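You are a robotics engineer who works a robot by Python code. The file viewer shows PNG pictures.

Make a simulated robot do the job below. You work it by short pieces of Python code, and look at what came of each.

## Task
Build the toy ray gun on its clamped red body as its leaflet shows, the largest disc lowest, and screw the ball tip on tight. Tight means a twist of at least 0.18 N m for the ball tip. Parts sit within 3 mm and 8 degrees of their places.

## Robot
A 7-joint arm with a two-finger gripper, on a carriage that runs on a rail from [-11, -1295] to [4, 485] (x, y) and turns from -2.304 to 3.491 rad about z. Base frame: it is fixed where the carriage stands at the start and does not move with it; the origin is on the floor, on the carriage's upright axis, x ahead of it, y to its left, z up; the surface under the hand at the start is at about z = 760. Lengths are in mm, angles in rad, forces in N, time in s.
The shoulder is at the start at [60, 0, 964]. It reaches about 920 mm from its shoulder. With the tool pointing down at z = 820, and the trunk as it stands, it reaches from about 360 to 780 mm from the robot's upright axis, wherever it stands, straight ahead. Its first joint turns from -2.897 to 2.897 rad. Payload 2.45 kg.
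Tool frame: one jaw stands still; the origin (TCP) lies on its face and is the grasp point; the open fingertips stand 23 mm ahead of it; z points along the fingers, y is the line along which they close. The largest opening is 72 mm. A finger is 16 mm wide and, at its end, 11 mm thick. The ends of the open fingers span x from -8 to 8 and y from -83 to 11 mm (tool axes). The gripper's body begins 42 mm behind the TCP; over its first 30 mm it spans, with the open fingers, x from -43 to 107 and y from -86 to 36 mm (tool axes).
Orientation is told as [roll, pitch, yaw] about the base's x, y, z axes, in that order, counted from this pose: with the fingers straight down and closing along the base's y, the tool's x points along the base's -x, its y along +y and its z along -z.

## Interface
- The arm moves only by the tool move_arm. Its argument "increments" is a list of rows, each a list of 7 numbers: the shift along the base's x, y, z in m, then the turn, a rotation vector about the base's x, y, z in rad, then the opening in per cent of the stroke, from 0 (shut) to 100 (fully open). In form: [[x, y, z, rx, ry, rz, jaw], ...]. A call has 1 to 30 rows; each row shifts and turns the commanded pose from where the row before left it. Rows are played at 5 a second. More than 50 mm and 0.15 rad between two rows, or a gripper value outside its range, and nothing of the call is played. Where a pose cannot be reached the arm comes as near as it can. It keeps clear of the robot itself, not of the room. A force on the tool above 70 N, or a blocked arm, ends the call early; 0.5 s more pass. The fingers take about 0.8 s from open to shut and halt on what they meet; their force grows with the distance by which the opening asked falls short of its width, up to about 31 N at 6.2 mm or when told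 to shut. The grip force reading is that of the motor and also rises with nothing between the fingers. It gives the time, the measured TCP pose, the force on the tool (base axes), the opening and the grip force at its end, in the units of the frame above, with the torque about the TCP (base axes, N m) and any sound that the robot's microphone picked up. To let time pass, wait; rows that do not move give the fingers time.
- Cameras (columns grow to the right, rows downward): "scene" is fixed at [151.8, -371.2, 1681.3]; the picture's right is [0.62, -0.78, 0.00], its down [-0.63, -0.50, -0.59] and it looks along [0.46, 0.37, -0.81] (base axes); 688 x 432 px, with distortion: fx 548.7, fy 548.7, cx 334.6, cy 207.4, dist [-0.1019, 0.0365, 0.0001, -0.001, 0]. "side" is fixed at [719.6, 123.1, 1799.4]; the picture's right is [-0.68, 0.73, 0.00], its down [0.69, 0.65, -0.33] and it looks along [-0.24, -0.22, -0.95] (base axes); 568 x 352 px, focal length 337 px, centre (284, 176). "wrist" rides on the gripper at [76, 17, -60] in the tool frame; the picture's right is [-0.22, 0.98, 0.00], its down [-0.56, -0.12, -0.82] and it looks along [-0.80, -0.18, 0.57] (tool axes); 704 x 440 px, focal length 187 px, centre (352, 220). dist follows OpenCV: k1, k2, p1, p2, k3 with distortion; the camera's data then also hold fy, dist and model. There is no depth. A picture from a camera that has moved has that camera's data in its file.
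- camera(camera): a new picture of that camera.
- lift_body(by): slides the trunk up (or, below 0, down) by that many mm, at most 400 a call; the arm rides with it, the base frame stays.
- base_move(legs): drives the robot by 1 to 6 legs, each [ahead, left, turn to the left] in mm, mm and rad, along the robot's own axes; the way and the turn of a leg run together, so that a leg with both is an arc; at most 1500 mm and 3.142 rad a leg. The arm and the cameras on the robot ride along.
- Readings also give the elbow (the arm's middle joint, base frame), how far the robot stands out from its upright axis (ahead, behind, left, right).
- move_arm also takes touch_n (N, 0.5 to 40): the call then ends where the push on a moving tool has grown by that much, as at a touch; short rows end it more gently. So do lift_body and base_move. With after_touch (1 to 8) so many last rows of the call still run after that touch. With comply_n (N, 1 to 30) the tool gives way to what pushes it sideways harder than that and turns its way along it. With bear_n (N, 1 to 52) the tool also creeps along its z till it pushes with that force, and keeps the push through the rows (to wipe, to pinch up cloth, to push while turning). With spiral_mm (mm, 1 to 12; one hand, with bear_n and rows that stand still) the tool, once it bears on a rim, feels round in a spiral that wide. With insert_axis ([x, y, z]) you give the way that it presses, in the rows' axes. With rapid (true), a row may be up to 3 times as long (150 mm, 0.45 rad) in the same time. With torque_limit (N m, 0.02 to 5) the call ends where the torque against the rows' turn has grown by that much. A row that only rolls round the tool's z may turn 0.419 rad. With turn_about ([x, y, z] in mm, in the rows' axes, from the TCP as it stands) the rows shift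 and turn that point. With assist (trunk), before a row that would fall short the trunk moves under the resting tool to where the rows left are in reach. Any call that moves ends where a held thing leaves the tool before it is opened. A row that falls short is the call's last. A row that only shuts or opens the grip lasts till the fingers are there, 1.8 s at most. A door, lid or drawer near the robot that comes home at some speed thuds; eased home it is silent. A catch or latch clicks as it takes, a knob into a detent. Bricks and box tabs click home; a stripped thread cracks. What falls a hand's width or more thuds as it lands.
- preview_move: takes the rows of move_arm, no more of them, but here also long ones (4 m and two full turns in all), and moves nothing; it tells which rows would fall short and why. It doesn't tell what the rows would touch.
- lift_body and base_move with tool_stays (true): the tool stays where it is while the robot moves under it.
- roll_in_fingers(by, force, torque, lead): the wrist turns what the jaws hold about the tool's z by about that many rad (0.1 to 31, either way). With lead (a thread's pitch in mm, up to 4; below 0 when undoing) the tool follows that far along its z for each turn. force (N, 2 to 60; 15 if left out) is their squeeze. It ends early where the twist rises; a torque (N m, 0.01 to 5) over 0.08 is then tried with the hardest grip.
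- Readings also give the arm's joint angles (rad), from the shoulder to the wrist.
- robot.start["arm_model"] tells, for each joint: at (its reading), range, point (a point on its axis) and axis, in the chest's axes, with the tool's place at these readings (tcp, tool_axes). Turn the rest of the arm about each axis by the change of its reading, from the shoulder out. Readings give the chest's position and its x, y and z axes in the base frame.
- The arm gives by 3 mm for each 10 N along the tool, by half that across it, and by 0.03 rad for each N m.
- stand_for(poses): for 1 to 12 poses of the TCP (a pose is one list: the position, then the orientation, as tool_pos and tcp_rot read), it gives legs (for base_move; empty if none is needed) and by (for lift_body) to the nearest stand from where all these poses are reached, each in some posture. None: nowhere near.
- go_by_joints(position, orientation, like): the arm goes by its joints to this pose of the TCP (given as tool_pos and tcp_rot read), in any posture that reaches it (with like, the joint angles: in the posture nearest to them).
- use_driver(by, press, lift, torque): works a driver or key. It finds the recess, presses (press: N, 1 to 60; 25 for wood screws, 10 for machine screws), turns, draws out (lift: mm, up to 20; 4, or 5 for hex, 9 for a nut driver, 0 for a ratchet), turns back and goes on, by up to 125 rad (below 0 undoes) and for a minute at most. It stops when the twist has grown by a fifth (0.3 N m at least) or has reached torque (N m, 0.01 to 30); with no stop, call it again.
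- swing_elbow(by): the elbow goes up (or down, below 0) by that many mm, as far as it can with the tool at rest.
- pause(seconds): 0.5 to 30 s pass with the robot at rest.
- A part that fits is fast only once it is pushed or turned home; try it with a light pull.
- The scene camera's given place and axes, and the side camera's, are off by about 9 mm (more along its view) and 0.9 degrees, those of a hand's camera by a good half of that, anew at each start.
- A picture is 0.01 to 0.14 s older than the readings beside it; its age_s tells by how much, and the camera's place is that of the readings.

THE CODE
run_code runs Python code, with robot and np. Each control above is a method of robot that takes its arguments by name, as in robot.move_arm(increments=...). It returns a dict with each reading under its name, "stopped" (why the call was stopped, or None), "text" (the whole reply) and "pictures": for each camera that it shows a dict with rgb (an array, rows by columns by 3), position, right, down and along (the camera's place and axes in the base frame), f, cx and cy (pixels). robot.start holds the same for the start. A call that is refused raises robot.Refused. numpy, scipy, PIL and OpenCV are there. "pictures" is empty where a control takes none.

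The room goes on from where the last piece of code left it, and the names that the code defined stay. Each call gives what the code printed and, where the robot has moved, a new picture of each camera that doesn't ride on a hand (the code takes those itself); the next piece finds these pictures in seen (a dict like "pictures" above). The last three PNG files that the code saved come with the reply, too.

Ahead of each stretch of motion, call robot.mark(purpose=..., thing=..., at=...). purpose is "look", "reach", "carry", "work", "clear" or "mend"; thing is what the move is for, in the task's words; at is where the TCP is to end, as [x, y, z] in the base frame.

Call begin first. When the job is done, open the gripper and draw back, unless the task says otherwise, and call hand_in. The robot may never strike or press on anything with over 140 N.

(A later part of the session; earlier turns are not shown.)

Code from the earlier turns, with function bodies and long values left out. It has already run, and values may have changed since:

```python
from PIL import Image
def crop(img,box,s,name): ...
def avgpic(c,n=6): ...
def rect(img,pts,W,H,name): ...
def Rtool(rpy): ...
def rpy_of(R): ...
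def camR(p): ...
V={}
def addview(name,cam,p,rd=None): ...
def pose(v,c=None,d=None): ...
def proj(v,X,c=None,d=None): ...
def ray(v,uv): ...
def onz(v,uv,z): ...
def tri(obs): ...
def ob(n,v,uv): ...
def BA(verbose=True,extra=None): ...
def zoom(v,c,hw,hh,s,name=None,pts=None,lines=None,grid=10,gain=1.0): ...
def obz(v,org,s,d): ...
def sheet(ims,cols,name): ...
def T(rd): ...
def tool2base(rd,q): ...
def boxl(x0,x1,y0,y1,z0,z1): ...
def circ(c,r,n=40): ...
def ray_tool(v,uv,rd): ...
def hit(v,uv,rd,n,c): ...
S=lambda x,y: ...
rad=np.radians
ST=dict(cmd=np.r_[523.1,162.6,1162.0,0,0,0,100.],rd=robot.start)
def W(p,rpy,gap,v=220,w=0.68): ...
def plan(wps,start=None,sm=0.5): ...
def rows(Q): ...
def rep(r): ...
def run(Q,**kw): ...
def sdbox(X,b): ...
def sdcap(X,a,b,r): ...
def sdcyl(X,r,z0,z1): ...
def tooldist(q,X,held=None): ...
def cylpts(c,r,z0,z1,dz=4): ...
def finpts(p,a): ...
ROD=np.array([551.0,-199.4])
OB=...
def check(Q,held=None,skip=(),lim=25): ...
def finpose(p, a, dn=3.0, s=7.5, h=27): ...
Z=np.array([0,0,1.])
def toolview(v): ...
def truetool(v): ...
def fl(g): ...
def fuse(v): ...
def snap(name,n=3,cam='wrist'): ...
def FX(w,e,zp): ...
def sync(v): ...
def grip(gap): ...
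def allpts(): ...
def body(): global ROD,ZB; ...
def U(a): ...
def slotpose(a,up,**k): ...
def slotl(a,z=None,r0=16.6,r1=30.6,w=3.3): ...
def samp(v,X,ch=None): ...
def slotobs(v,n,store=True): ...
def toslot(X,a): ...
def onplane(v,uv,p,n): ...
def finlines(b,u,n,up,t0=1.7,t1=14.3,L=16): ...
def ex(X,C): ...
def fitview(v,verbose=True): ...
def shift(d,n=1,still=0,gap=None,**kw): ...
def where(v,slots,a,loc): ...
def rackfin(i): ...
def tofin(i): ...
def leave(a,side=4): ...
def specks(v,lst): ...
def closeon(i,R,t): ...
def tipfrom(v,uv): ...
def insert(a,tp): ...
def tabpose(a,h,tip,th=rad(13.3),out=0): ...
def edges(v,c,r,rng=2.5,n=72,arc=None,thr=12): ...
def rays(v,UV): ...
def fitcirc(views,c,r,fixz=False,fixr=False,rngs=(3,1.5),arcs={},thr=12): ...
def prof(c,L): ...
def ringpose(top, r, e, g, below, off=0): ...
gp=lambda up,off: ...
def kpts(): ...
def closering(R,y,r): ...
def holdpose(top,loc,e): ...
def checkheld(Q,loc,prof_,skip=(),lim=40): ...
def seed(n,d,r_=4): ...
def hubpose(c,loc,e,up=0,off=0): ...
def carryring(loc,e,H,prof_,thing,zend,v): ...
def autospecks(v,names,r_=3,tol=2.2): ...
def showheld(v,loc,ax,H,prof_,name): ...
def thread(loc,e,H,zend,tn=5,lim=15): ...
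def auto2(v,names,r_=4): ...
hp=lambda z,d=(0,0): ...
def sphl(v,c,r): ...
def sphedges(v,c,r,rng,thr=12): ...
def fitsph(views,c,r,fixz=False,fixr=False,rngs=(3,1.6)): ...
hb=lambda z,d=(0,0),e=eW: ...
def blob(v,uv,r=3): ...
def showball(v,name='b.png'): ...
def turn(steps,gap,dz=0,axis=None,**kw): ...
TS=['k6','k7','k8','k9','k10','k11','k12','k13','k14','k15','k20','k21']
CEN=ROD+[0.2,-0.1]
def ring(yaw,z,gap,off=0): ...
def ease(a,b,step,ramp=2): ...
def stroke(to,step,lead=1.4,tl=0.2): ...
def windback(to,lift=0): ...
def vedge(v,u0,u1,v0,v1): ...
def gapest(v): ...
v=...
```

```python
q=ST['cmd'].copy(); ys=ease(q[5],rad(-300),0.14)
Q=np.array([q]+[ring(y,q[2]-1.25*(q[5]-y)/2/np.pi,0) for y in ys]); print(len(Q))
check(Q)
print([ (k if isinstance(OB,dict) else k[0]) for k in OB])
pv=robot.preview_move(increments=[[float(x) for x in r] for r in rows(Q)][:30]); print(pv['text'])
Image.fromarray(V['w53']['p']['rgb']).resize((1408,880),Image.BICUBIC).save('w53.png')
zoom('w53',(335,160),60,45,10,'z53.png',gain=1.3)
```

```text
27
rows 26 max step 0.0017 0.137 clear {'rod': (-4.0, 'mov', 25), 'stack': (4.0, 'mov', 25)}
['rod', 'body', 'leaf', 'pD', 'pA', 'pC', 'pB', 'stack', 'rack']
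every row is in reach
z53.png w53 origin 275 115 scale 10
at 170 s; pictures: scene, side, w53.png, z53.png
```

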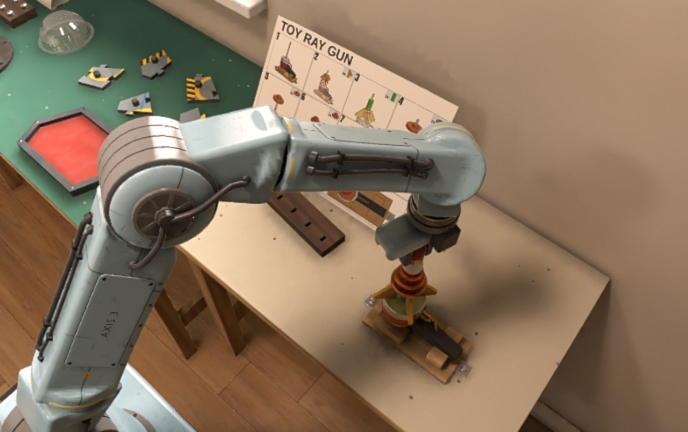

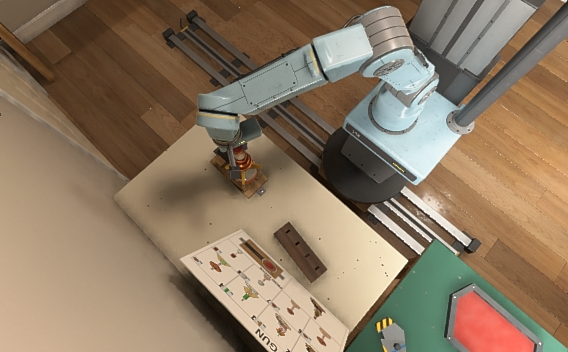

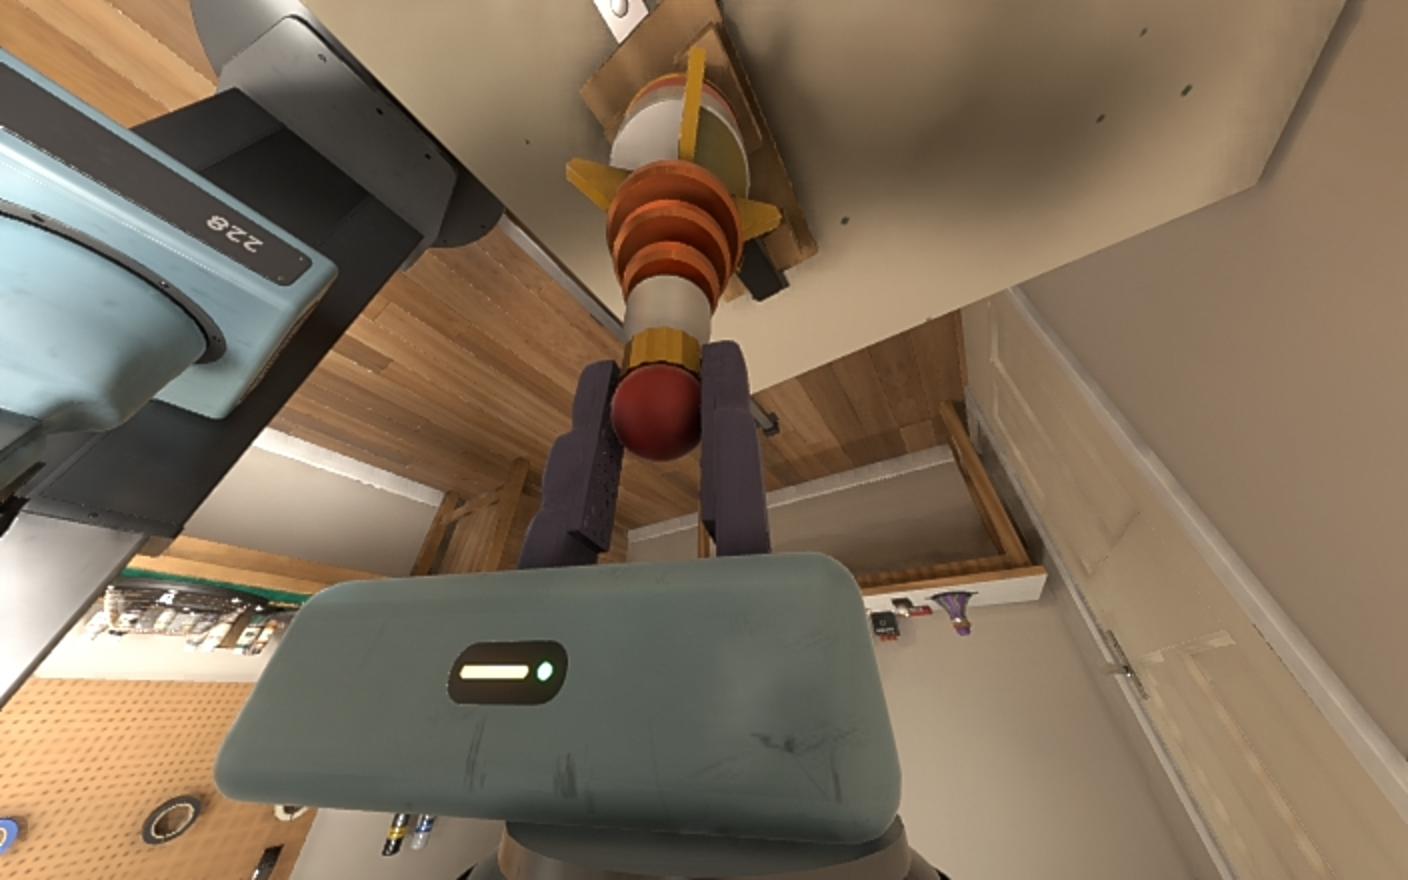

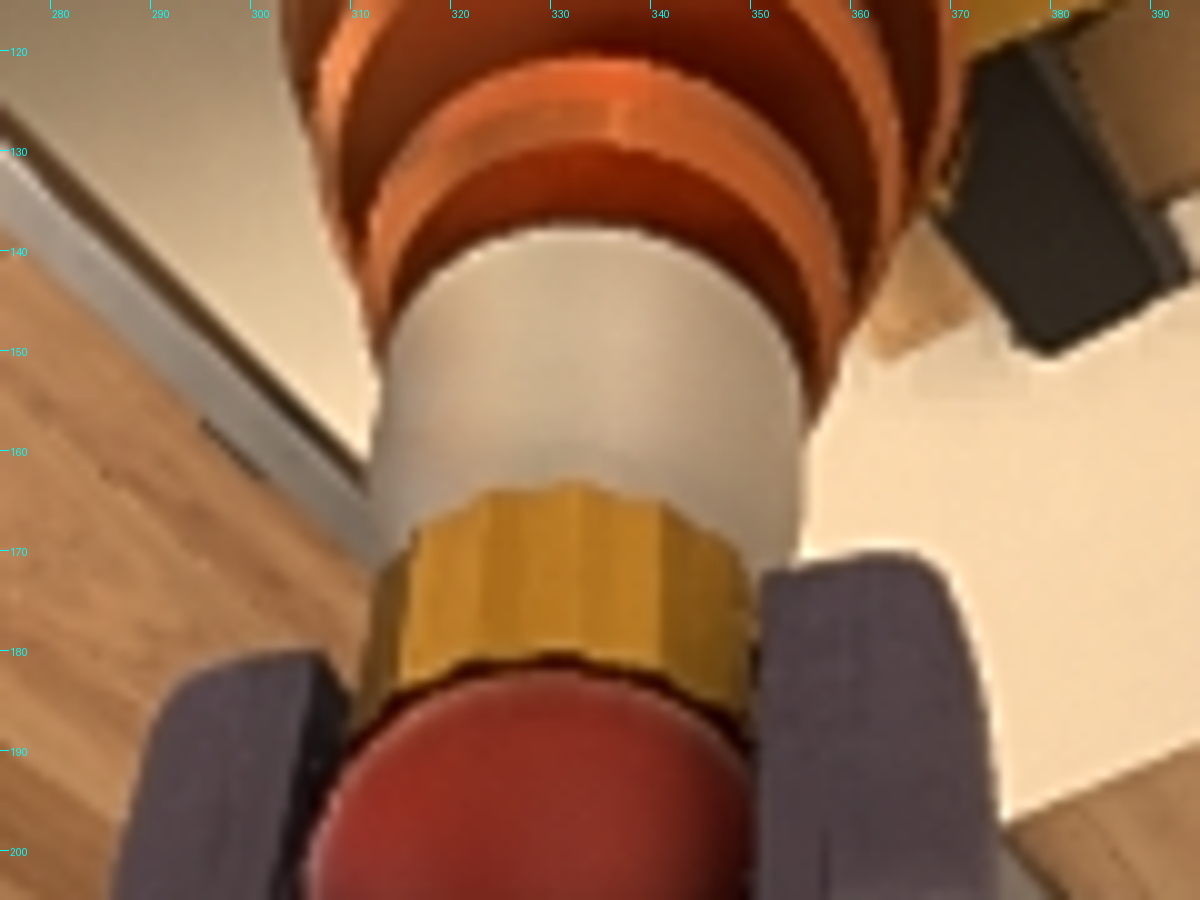

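```python
def stroke(to,step,lead=1.25,tl=0.2):
    q=ST['cmd'].copy(); ys=ease(q[5],to,step)
    Q=np.array([q]+[ring(y,q[2]-lead*(q[5]-y)/2/np.pi,0) for y in ys]); assert len(Q)<=31
    r=run(Q,torque_limit=tl,**({'rapid':True} if step>.149 else {}))
    if r['stopped']:
        y=r['tcp_rot'][2]; y+=2*np.pi*np.round(((q[5]+to)/2-y)/2/np.pi); ST['cmd'][5]=y
    return r
r=stroke(rad(-285),0.13,lead=1.25,tl=0.14)
snap('w54'); gapest('w54'); print(np.degrees(ST['cmd'][5]))
```

```text
t 176.0 pos [541.6, -196.4, 1017.2] rot [0.004, 0.002, 1.31] F [-1.6, 0.6, -1.7] M [-0.02, 0.03, -0.03] gap 25.6 31.0 stop: None
   joint angles: [-0.379, 1.112, -1.691, 1.583, 0.407, 2.061, 3.021] | joints allow a turn about the tool's z of: [0.698, -6.283]
   cmd [ 541.51 -195.86 1015.74    0.      0.     -4.97    0.  ] meas-cmd [ 0.09 -0.54  1.46] [  0.23   0.11 360.06]
w54 edges 137.39 163.61 collar bottom at tool z 26.92 gap to cone 0.70
-285.0
at 176 s; pictures: scene, side
```

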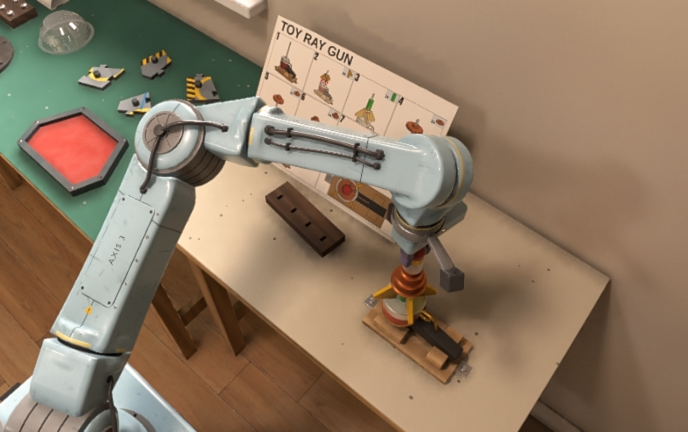

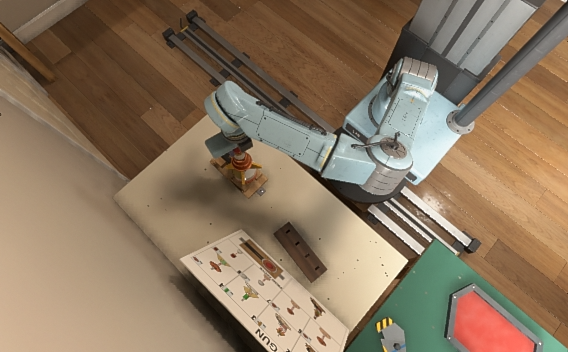

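```python
print(ST['rd']['elbow']); L=OB['leaf']; print(L.min(0),L.max(0))
q=ST['cmd'].copy(); ys=ease(q[5],rad(70),0.36)
Q=np.array([q]+[ring(y,q[2],36,3) for y in ys]); print(len(Q))
pv=robot.preview_move(increments=[[float(x) for x in r] for r in rows(Q)][:30]); print(pv['text'])
sheet([zoom('w53',(335,160),45,45,8,gain=1.3),zoom('w54',(335,160),45,45,8,gain=1.3)],2,'z54.png')
```

```text
[409.4, 97.3, 1148.9]
[671.86 -98.43 762.72] [ 829.33  322.26 1025.94]
21
every row is in reach
None w53 origin 290 115 scale 8
None w54 origin 290 115 scale 8
at 176 s; pictures: scene, side, z54.png
```

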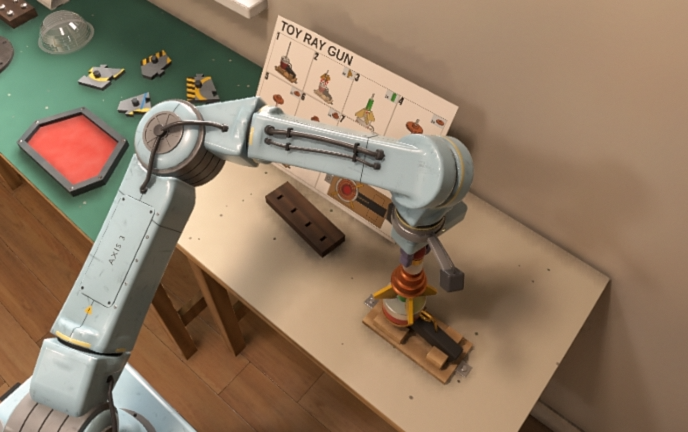

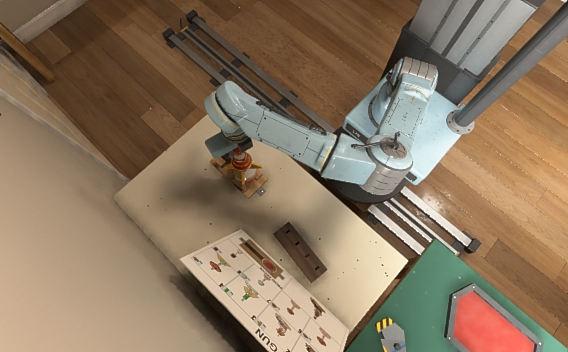

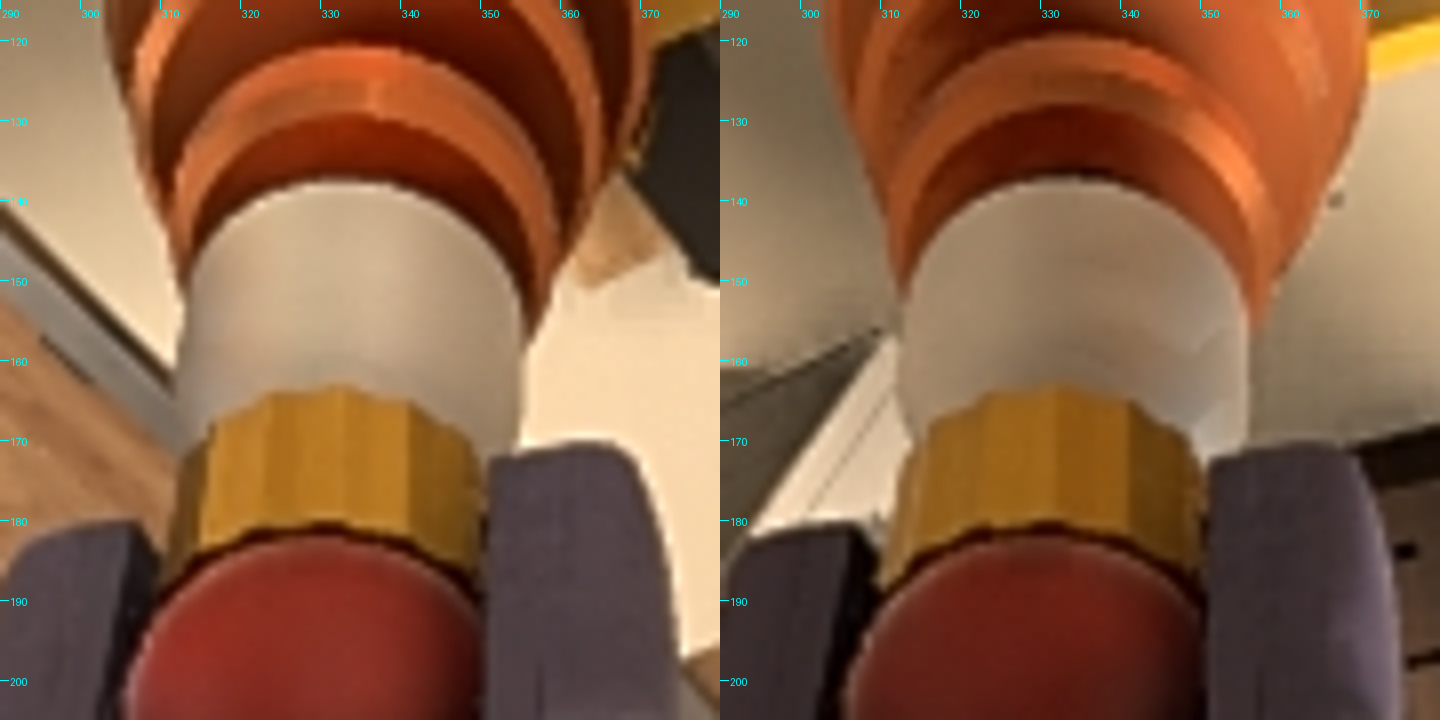

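```python
windback(rad(75))
r=stroke(rad(-157),0.148,lead=1.25,tl=0.14)
snap('w55'); gapest('w55'); print(np.degrees(ST['cmd'][5]))
```

```text
t 181.1 pos [541.8, -196.2, 1018.6] rot [0.002, 0.005, 1.314] F [3.8, 0.1, -0.5] M [0.02, 0.04, 0.01] gap 25.6 31.5 stop: None
   joint angles: [0.346, 0.454, -0.056, 1.581, -0.342, 1.304, -2.086] | joints allow a turn about the tool's z of: [6.283, -1.047]
   cmd [ 541.12 -195.76 1015.74    0.      0.      1.31    0.  ] meas-cmd [ 0.68 -0.44  2.86] [0.11 0.29 0.29]
t 188.7 pos [557.6, -212.3, 1019.1] rot [0.003, 0.003, -2.749] F [-1.1, -0.1, -0.4] M [-0.04, 0.04, 0.07] gap 25.6 30.9 stop: None
   joint angles: [-0.241, 0.752, -1.129, 1.499, 0.225, 1.58, 1.332] | joints allow a turn about the tool's z of: [2.793, -5.061]
   cmd [ 558.15 -211.51 1014.93    0.      0.     -2.74    0.  ] meas-cmd [-0.55 -0.79  4.17] [ 0.17  0.17 -0.51]
w55 edges 135.67 159.85 collar bottom at tool z 30.36 gap to cone -0.79
-157.0
at 189 s; pictures: scene, side
```

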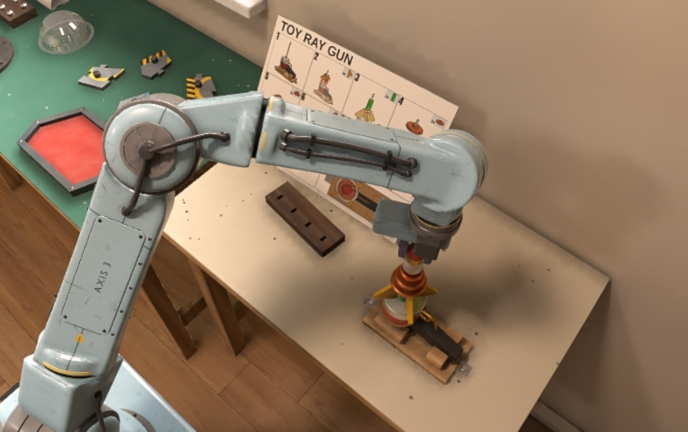

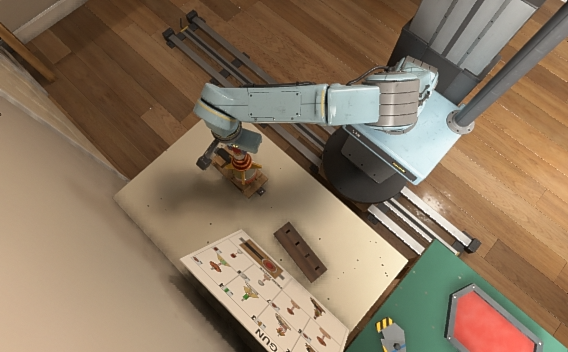

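```python
def twist(r):
    e=np.array(r['tcp_rot']); off=Rtool(e)@np.array([0.5,-12.7,0])/1000
    return r['torque'][2]-np.cross(off,np.array(r['force']))[2]
print('twist before',twist(ST['rd']))
r=stroke(rad(-250),0.07,lead=1.25,tl=0.13)
print('twist',twist(r))
snap('w56'); gapest('w56'); print(np.degrees(ST['cmd'][5]))
sheet([zoom('w55',(335,165),45,50,8,gain=1.3),zoom('w56',(335,165),45,50,8,gain=1.3)],2,'z56.png')
```

```text
twist before 0.05644274862021868
t 190.9 pos [552.2, -212.6, 1018.8] rot [0.004, 0.005, 3.081] F [-0.6, -0.1, -0.7] M [0.04, -0.06, -0.13] gap 25.6 30.4 stop: stopped in row 10: the torque grew by the amount asked; the commanded pose is now the measured one
   joint angles: [-0.29, 0.817, -1.264, 1.52, 0.29, 1.651, 1.676] | joints allow a turn about the tool's z of: [2.443, -5.585] | stopped in row 10: the torque grew by the amount asked; the commanded pose is now the measured one
   cmd [ 552.2  -212.6  1018.8     0.      0.01    3.08    0.  ] meas-cmd [0. 0. 0.] [0. 0. 0.]
twist -0.13746094150942753
w56 edges 135.63 159.88 collar bottom at tool z 30.33 gap to cone -0.71
-183.47170332019337
None w55 origin 290 115 scale 8
None w56 origin 290 115 scale 8
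at 191 s; pictures: scene, side, z56.png
```

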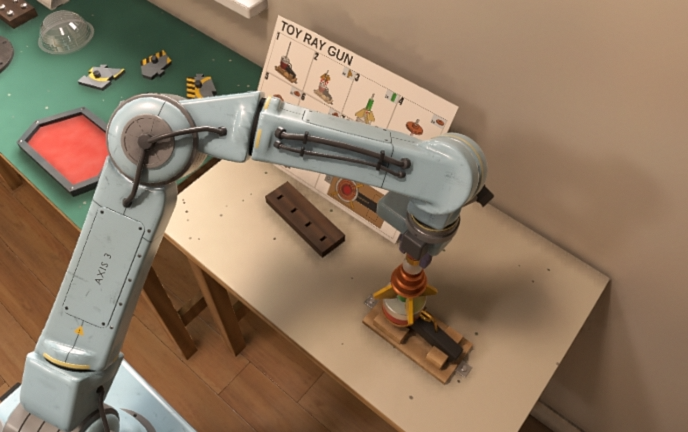

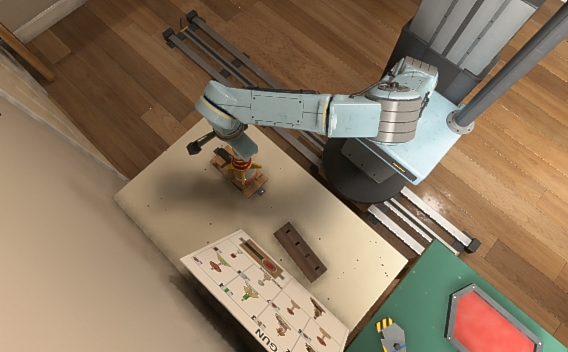

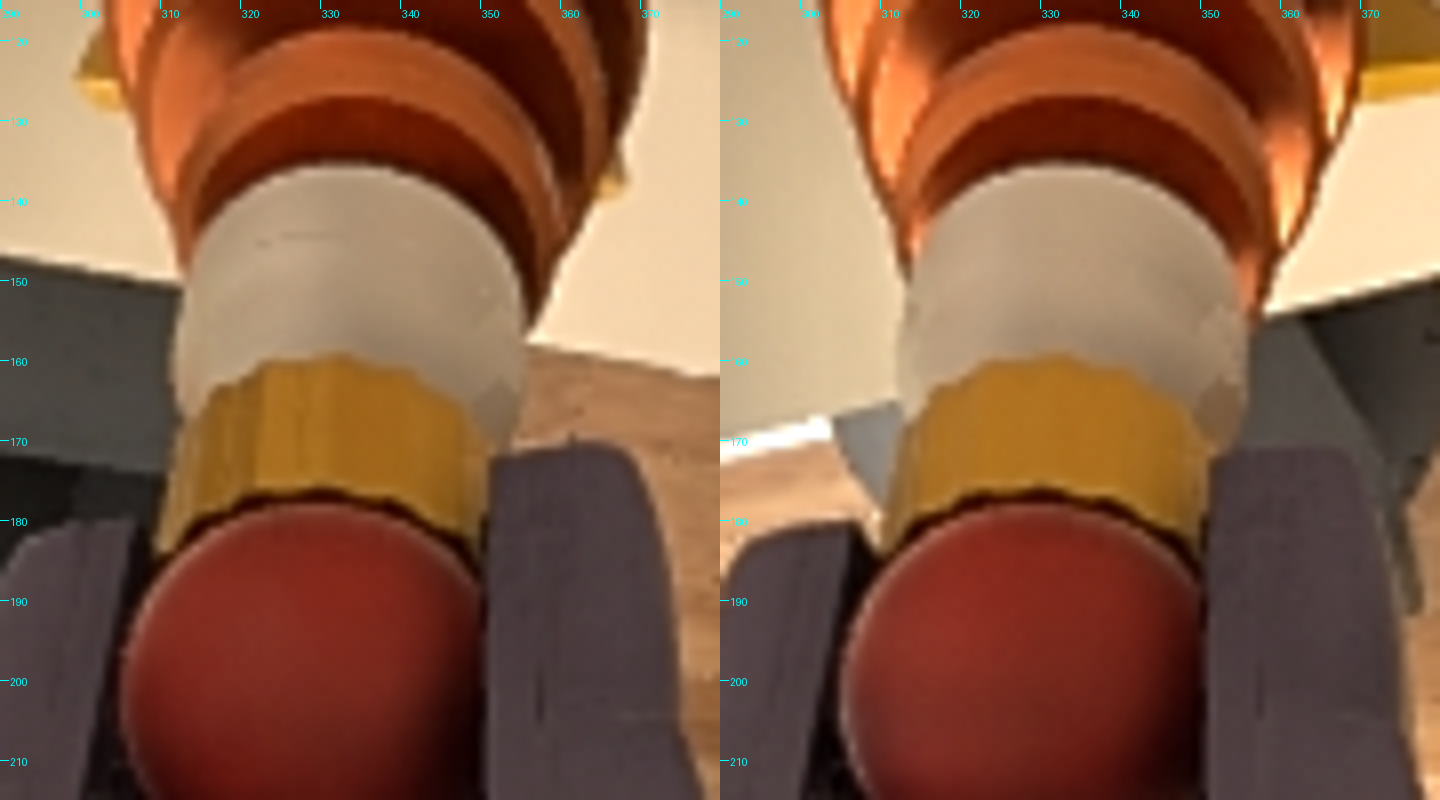

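```python
log=[]
for k in range(8):
    r=turn([-0.025,-0.025,0,0] if k==0 else [-0.02,-0.02,0,0],0)
    t=twist(r); log.append((ST['cmd'][5],t)); print('yaw',ST['cmd'][5],'twist',round(t,3))
    if t>0.255 or r['stopped'] or 'crack' in r['text']: break
    if k>=2 and t<log[-2][1]-0.04: break
snap('w57'); gapest('w57')
sheet([zoom('w56',(335,165),45,50,8,gain=1.3),zoom('w57',(335,165),45,50,8,gain=1.3)],2,'z57.png')
```

```text
t 191.8 pos [551.7, -212.6, 1018.8] rot [0.003, 0.002, 3.046] F [-1.5, 0.7, 0.0] M [-0.05, -0.02, 0.24] gap 25.6 30.9 stop: None
   mean force: [-2.06, 0.43, -0.05] | joint angles: [-0.293, 0.822, -1.274, 1.522, 0.295, 1.656, 1.7] | joints allow a turn about the tool's z of: [2.269, -5.585]
   cmd [ 551.7  -212.6  1018.8     0.      0.     -3.24    0.  ] meas-cmd [0. 0. 0.] [  0.   0. 360.]
yaw -3.2371853071795864 twist 0.22
t 192.7 pos [550.2, -212.2, 1018.8] rot [0.004, 0.004, 3.003] F [-1.9, -0.4, 0.6] M [0.0, -0.1, 0.25] gap 25.6 30.5 stop: None
   mean force: [-1.51, 0.09, 0.01] | joint angles: [-0.297, 0.829, -1.288, 1.524, 0.3, 1.665, 1.733] | joints allow a turn about the tool's z of: [2.269, -5.76]
   cmd [ 550.2  -212.2  1018.8     0.      0.     -3.28    0.  ] meas-cmd [0. 0. 0.] [  0.   0. 360.]
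yaw -3.280185307179586 twist 0.227
t 194.2 pos [549.7, -212.1, 1018.8] rot [0.002, 0.002, 2.96] F [-2.9, 2.1, 2.8] M [-0.1, -0.01, 0.18] gap 25.6 31.1 stop: None
   mean force: [-1.03, 0.37, 0.41] | joint angles: [-0.3, 0.836, -1.3, 1.525, 0.305, 1.674, 1.765] | joints allow a turn about the tool's z of: [2.269, -5.76]
   cmd [ 549.7  -212.1  1018.8     0.      0.     -3.32    0.  ] meas-cmd [0. 0. 0.] [  0.   0. 360.]
yaw -3.3231853071795863 twist 0.138
w57 edges 135.55 159.87 collar bottom at tool z 30.34 gap to cone -0.63
None w56 origin 290 115 scale 8
None w57 origin 290 115 scale 8
at 194 s; pictures: scene, side, z57.png
```

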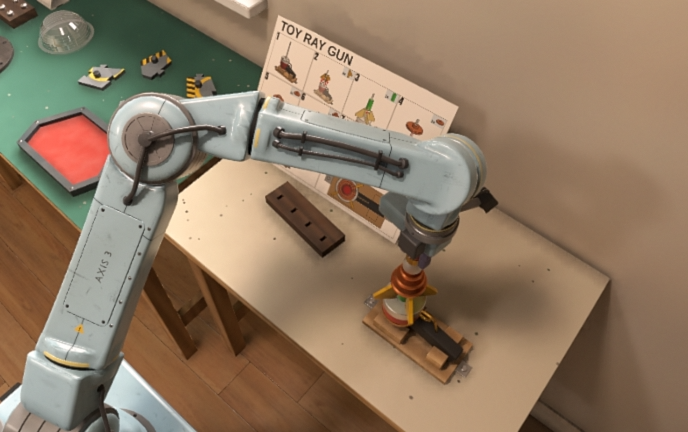

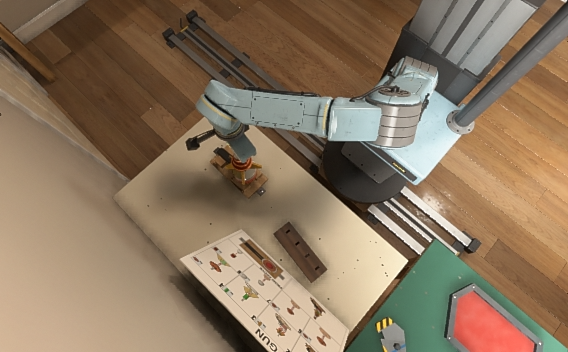

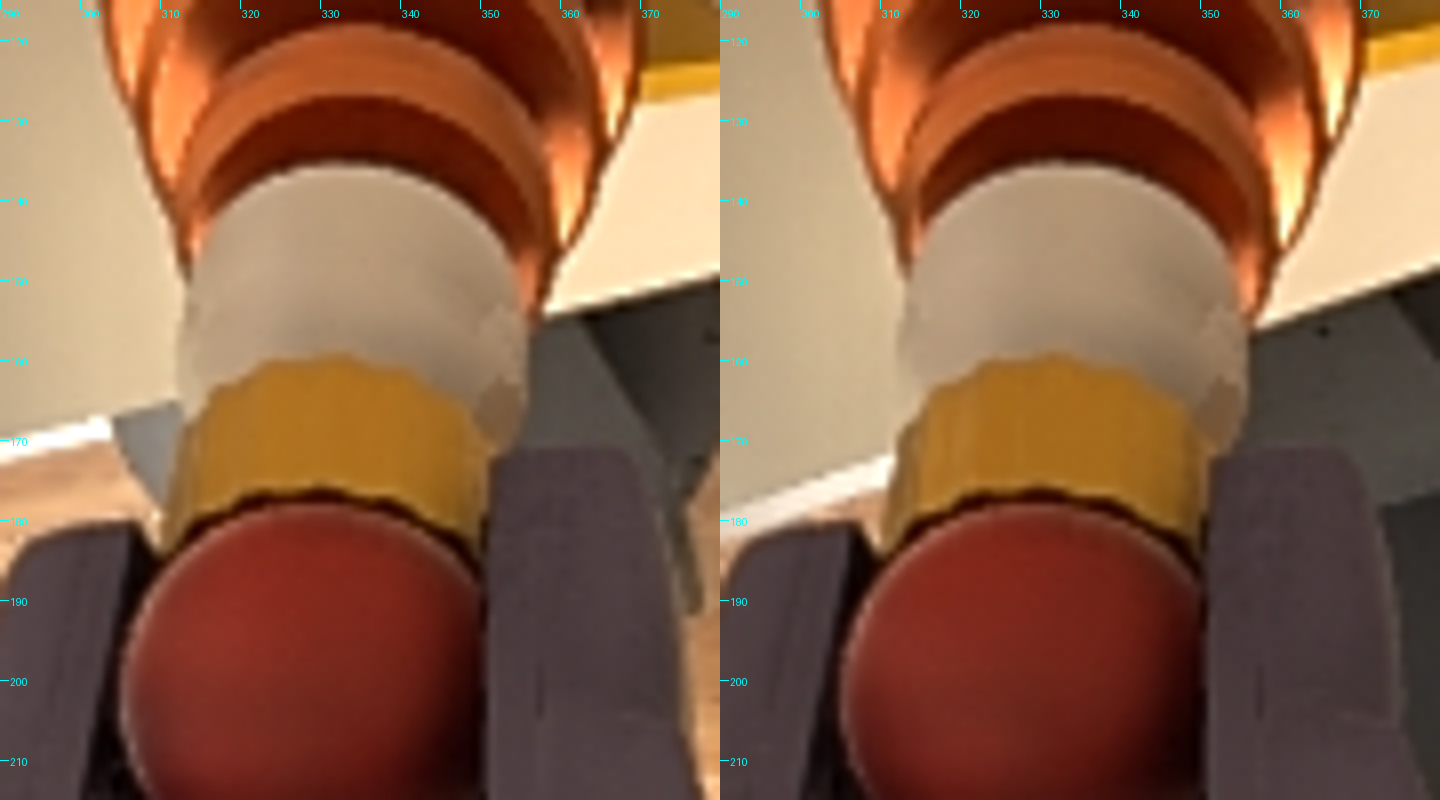

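```python
r=turn([-0.03,-0.04,-0.04,-0.04,-0.03,-0.02,-0.01],0,torque_limit=0.25)
print('twist',twist(r))
snap('w58'); gapest('w58')
for i in range(4):
    c=robot.camera(camera='wrist'); print(c.get('torque'),c.get('force'))
sheet([zoom('w57',(335,165),45,50,8,gain=1.3),zoom('w58',(335,165),45,50,8,gain=1.3)],2,'z58.png')
```

```text
t 196.5 pos [548.6, -211.2, 1017.5] rot [0.004, 0.006, 2.818] F [0.6, 0.6, -0.8] M [0.1, 0.14, -0.08] gap 25.6 31.0 stop: stopped in row 5: the torque grew by the amount asked; the commanded pose is now the measured one
   joint angles: [-0.314, 0.859, -1.342, 1.534, 0.325, 1.7, 1.871] | joints allow a turn about the tool's z of: [2.094, -5.934] | stopped in row 5: the torque grew by the amount asked; the commanded pose is now the measured one
   cmd [ 548.6  -211.2  1017.5     0.      0.01   -3.47    0.  ] meas-cmd [0. 0. 0.] [  0.   0. 360.]
twist -0.0755785376130741
w58 edges 135.85 160.34 collar bottom at tool z 29.90 gap to cone -0.53
None None
None None
None None
None None
None w57 origin 290 115 scale 8
None w58 origin 290 115 scale 8
at 197 s; pictures: scene, side, z58.png
```

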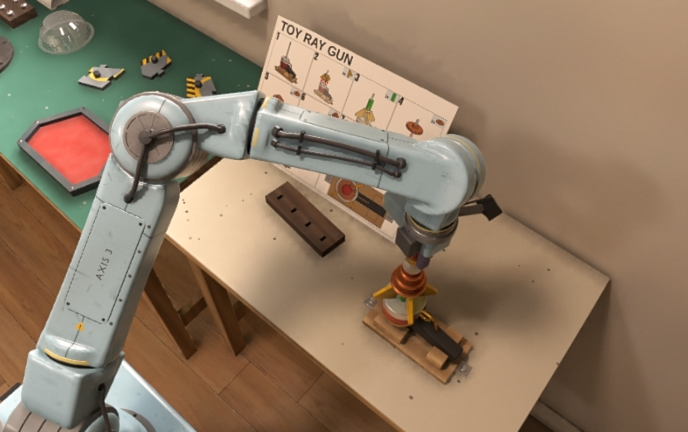

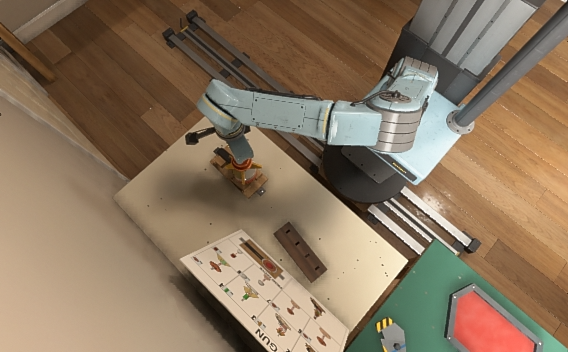

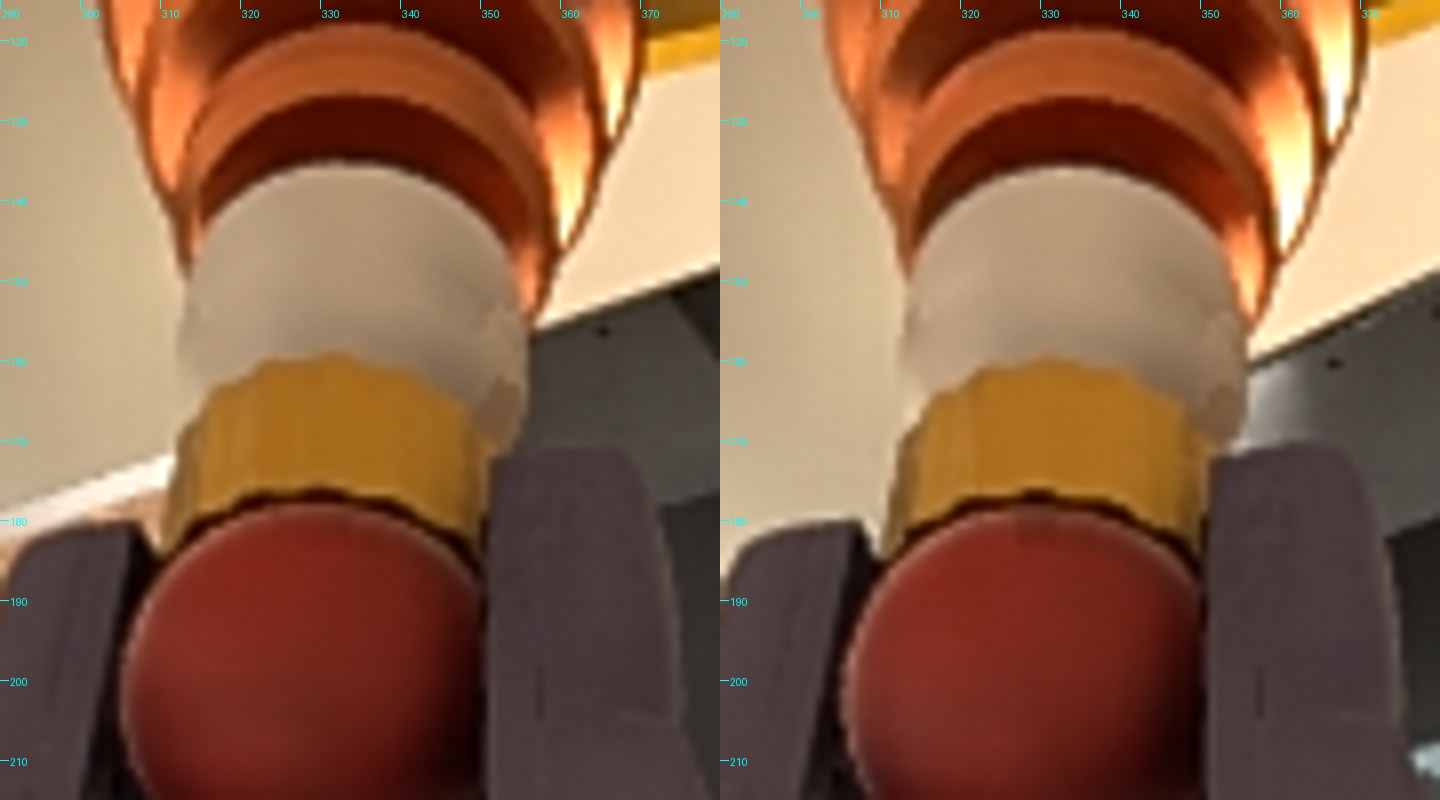

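```python
q=ST['cmd'].copy(); ty=Rtool(q[3:6])@np.array([0,1.,0])
def P(d,gap): 
    e=q.copy(); e[:3]+=d; e[6]=gap/.72; return e
back=np.array([-0.9,0.35,0])
Q=np.array([q,P(np.zeros(3),44),P(ty*3+Z*1,44),P(ty*5+Z*10,44),P(ty*5+Z*28,44),P(ty*5+Z*52+back*3,44),P(ty*5+Z*75+back*14,44),P(ty*5+Z*92+back*32,44),P(ty*5+Z*102+back*48,44),P(ty*5+Z*105+back*55,44)])
pv=robot.preview_move(increments=[[float(x) for x in r] for r in rows(Q)]); print(pv['text'])
if 'every row is in reach' in pv['text']:
    robot.mark(purpose='clear',thing='ball tip',at=[float(x) for x in Q[-1,:3]])
    r=run(Q)
    snap('w59'); snap('sF',cam='scene'); snap('dF',cam='side')
    Image.fromarray(V['w59']['p']['rgb']).resize((1408,880),Image.BICUBIC).save('w59.png')
    sheet([zoom('sF',[ROD[0],ROD[1],900],70,85,5.5,gain=1.4),zoom('dF',[ROD[0],ROD[1],900],45,55,8.5,gain=1.4)],2,'fin.png')
```

```text
every row is in reach
t 199.2 pos [495.4, -197.3, 1122.6] rot [0.004, 0.005, 2.825] F [1.5, 0.9, 0.1] M [0.02, 0.01, 0.01] gap 43.4 0.0 stop: None
   joint angles: [-0.415, 0.646, -1.431, 1.508, 0.051, 1.855, 1.862] | joints allow a turn about the tool's z of: [2.269, -5.585]
   cmd [ 497.51 -196.69 1122.52    0.      0.01   -3.47   61.11] meas-cmd [-2.11 -0.61  0.08] [  0.    -0.06 360.4 ]
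None sF origin 337 200 scale 5.5
None dF origin 197 108 scale 8.5
at 199 s; pictures: scene, side, w59.png, fin.png
```

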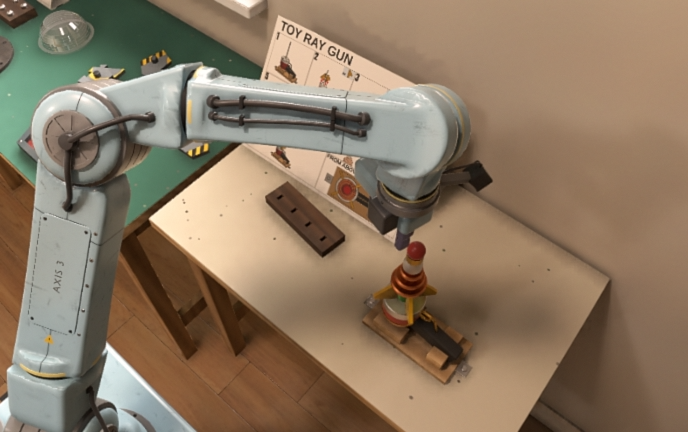

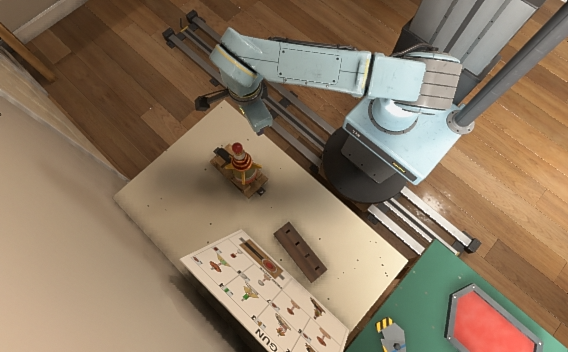

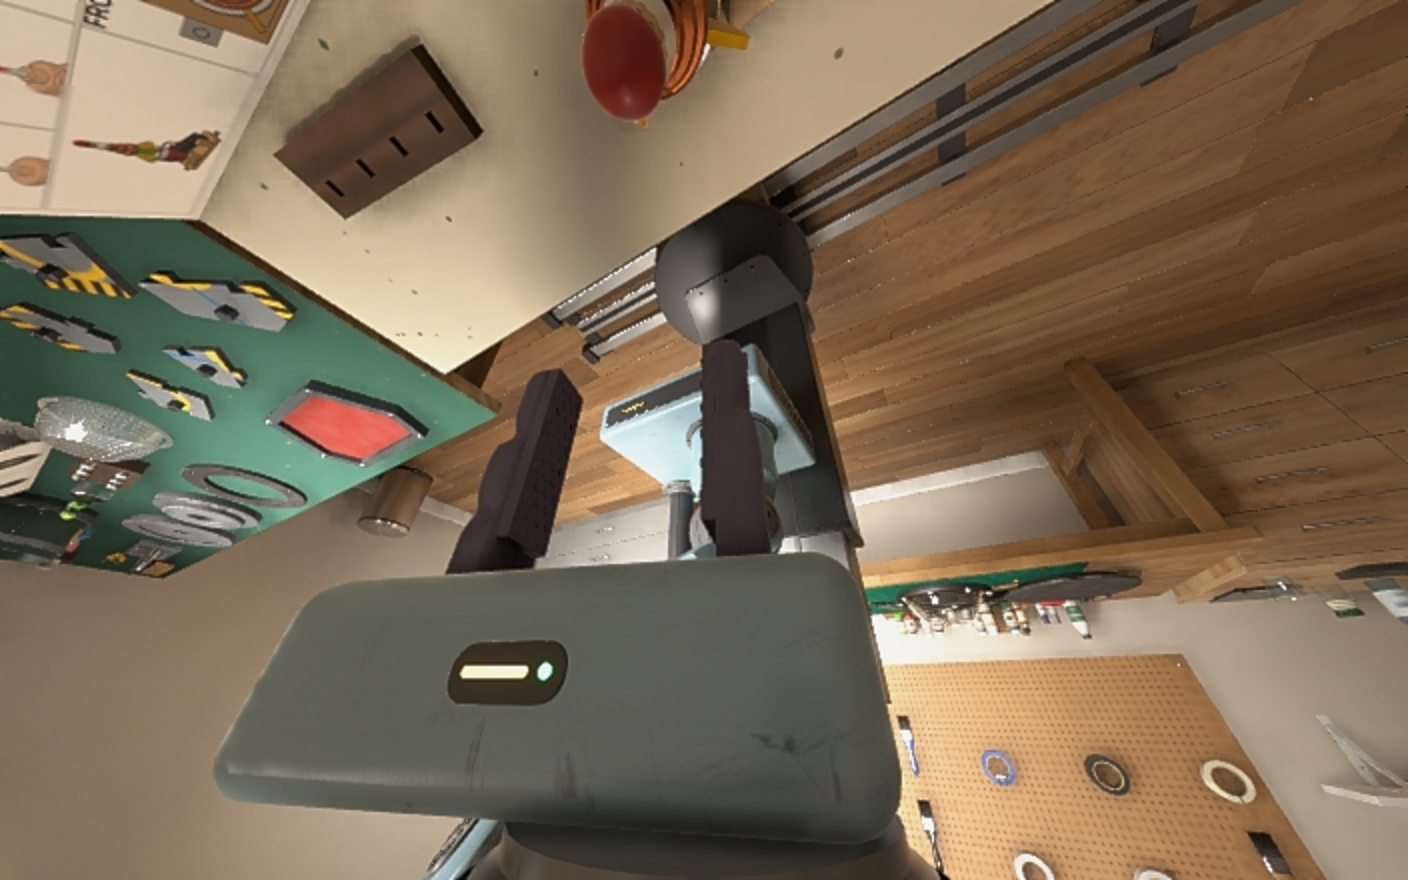

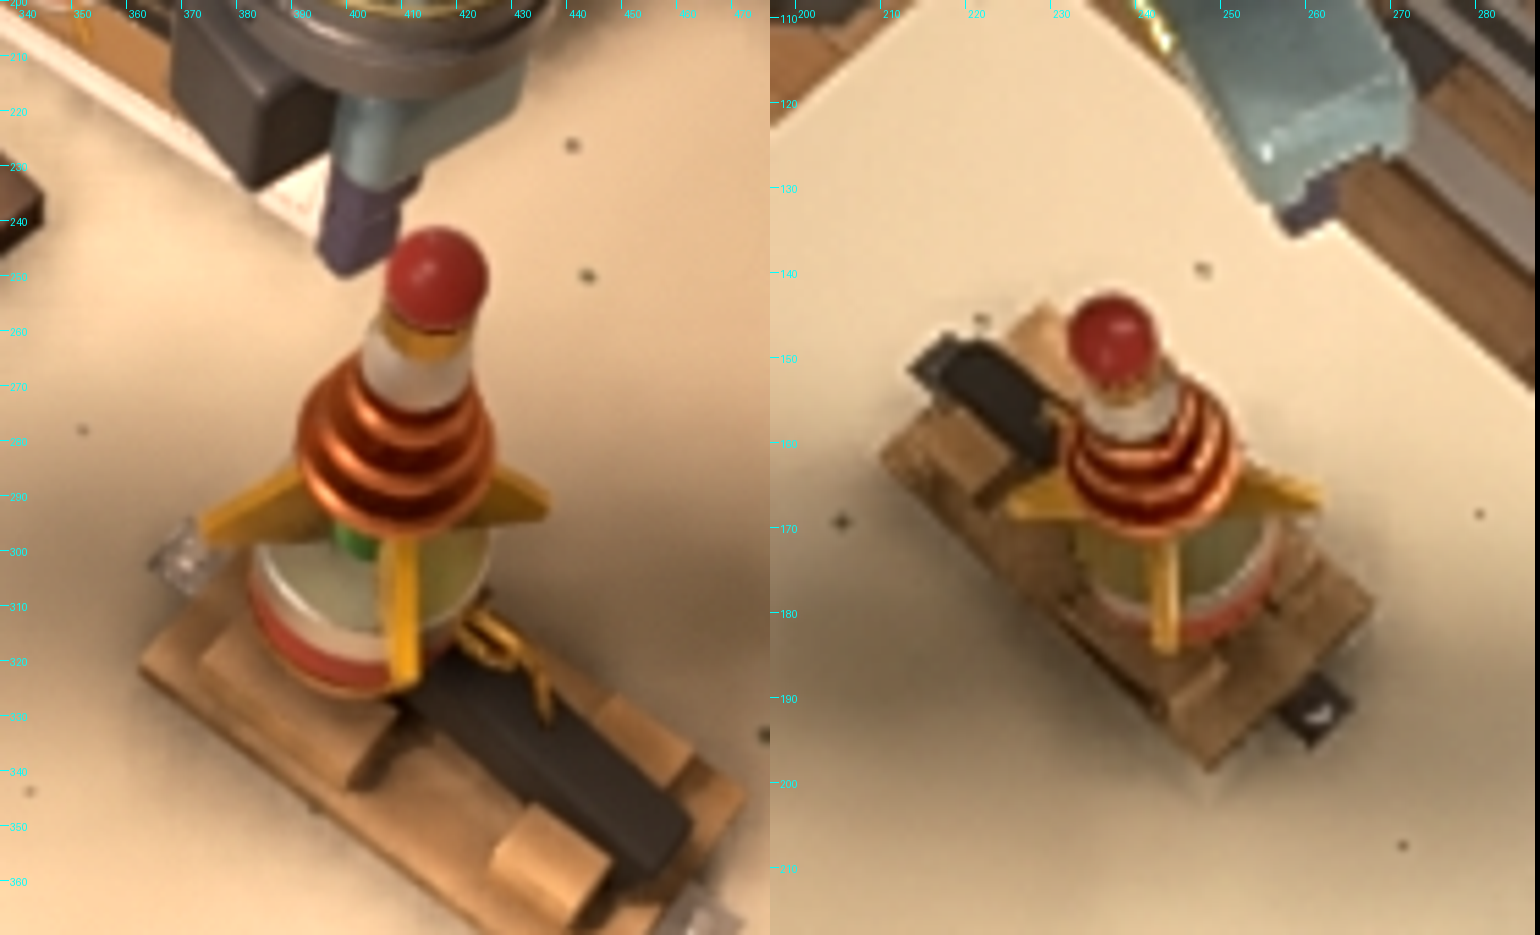

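```python
ims=[]
for cam,v in (('scene','sF'),('side','dF')):
    a=robot.start['pictures'][cam]['rgb']; b=np.asarray(V[v]['p']['rgb'])
    ims+= [Image.fromarray(a).resize((760,474),Image.BICUBIC),Image.fromarray(b.astype(np.uint8)).resize((760,474),Image.BICUBIC)]
sheet(ims,2,'cmp.png')
a=robot.start['pictures']['scene']['rgb']
Image.fromarray(a).crop((235,5,470,245)).resize((1175,1200),Image.LANCZOS).save('leaf.png')
```

```text
at 199 s; pictures: cmp.png, leaf.png
```

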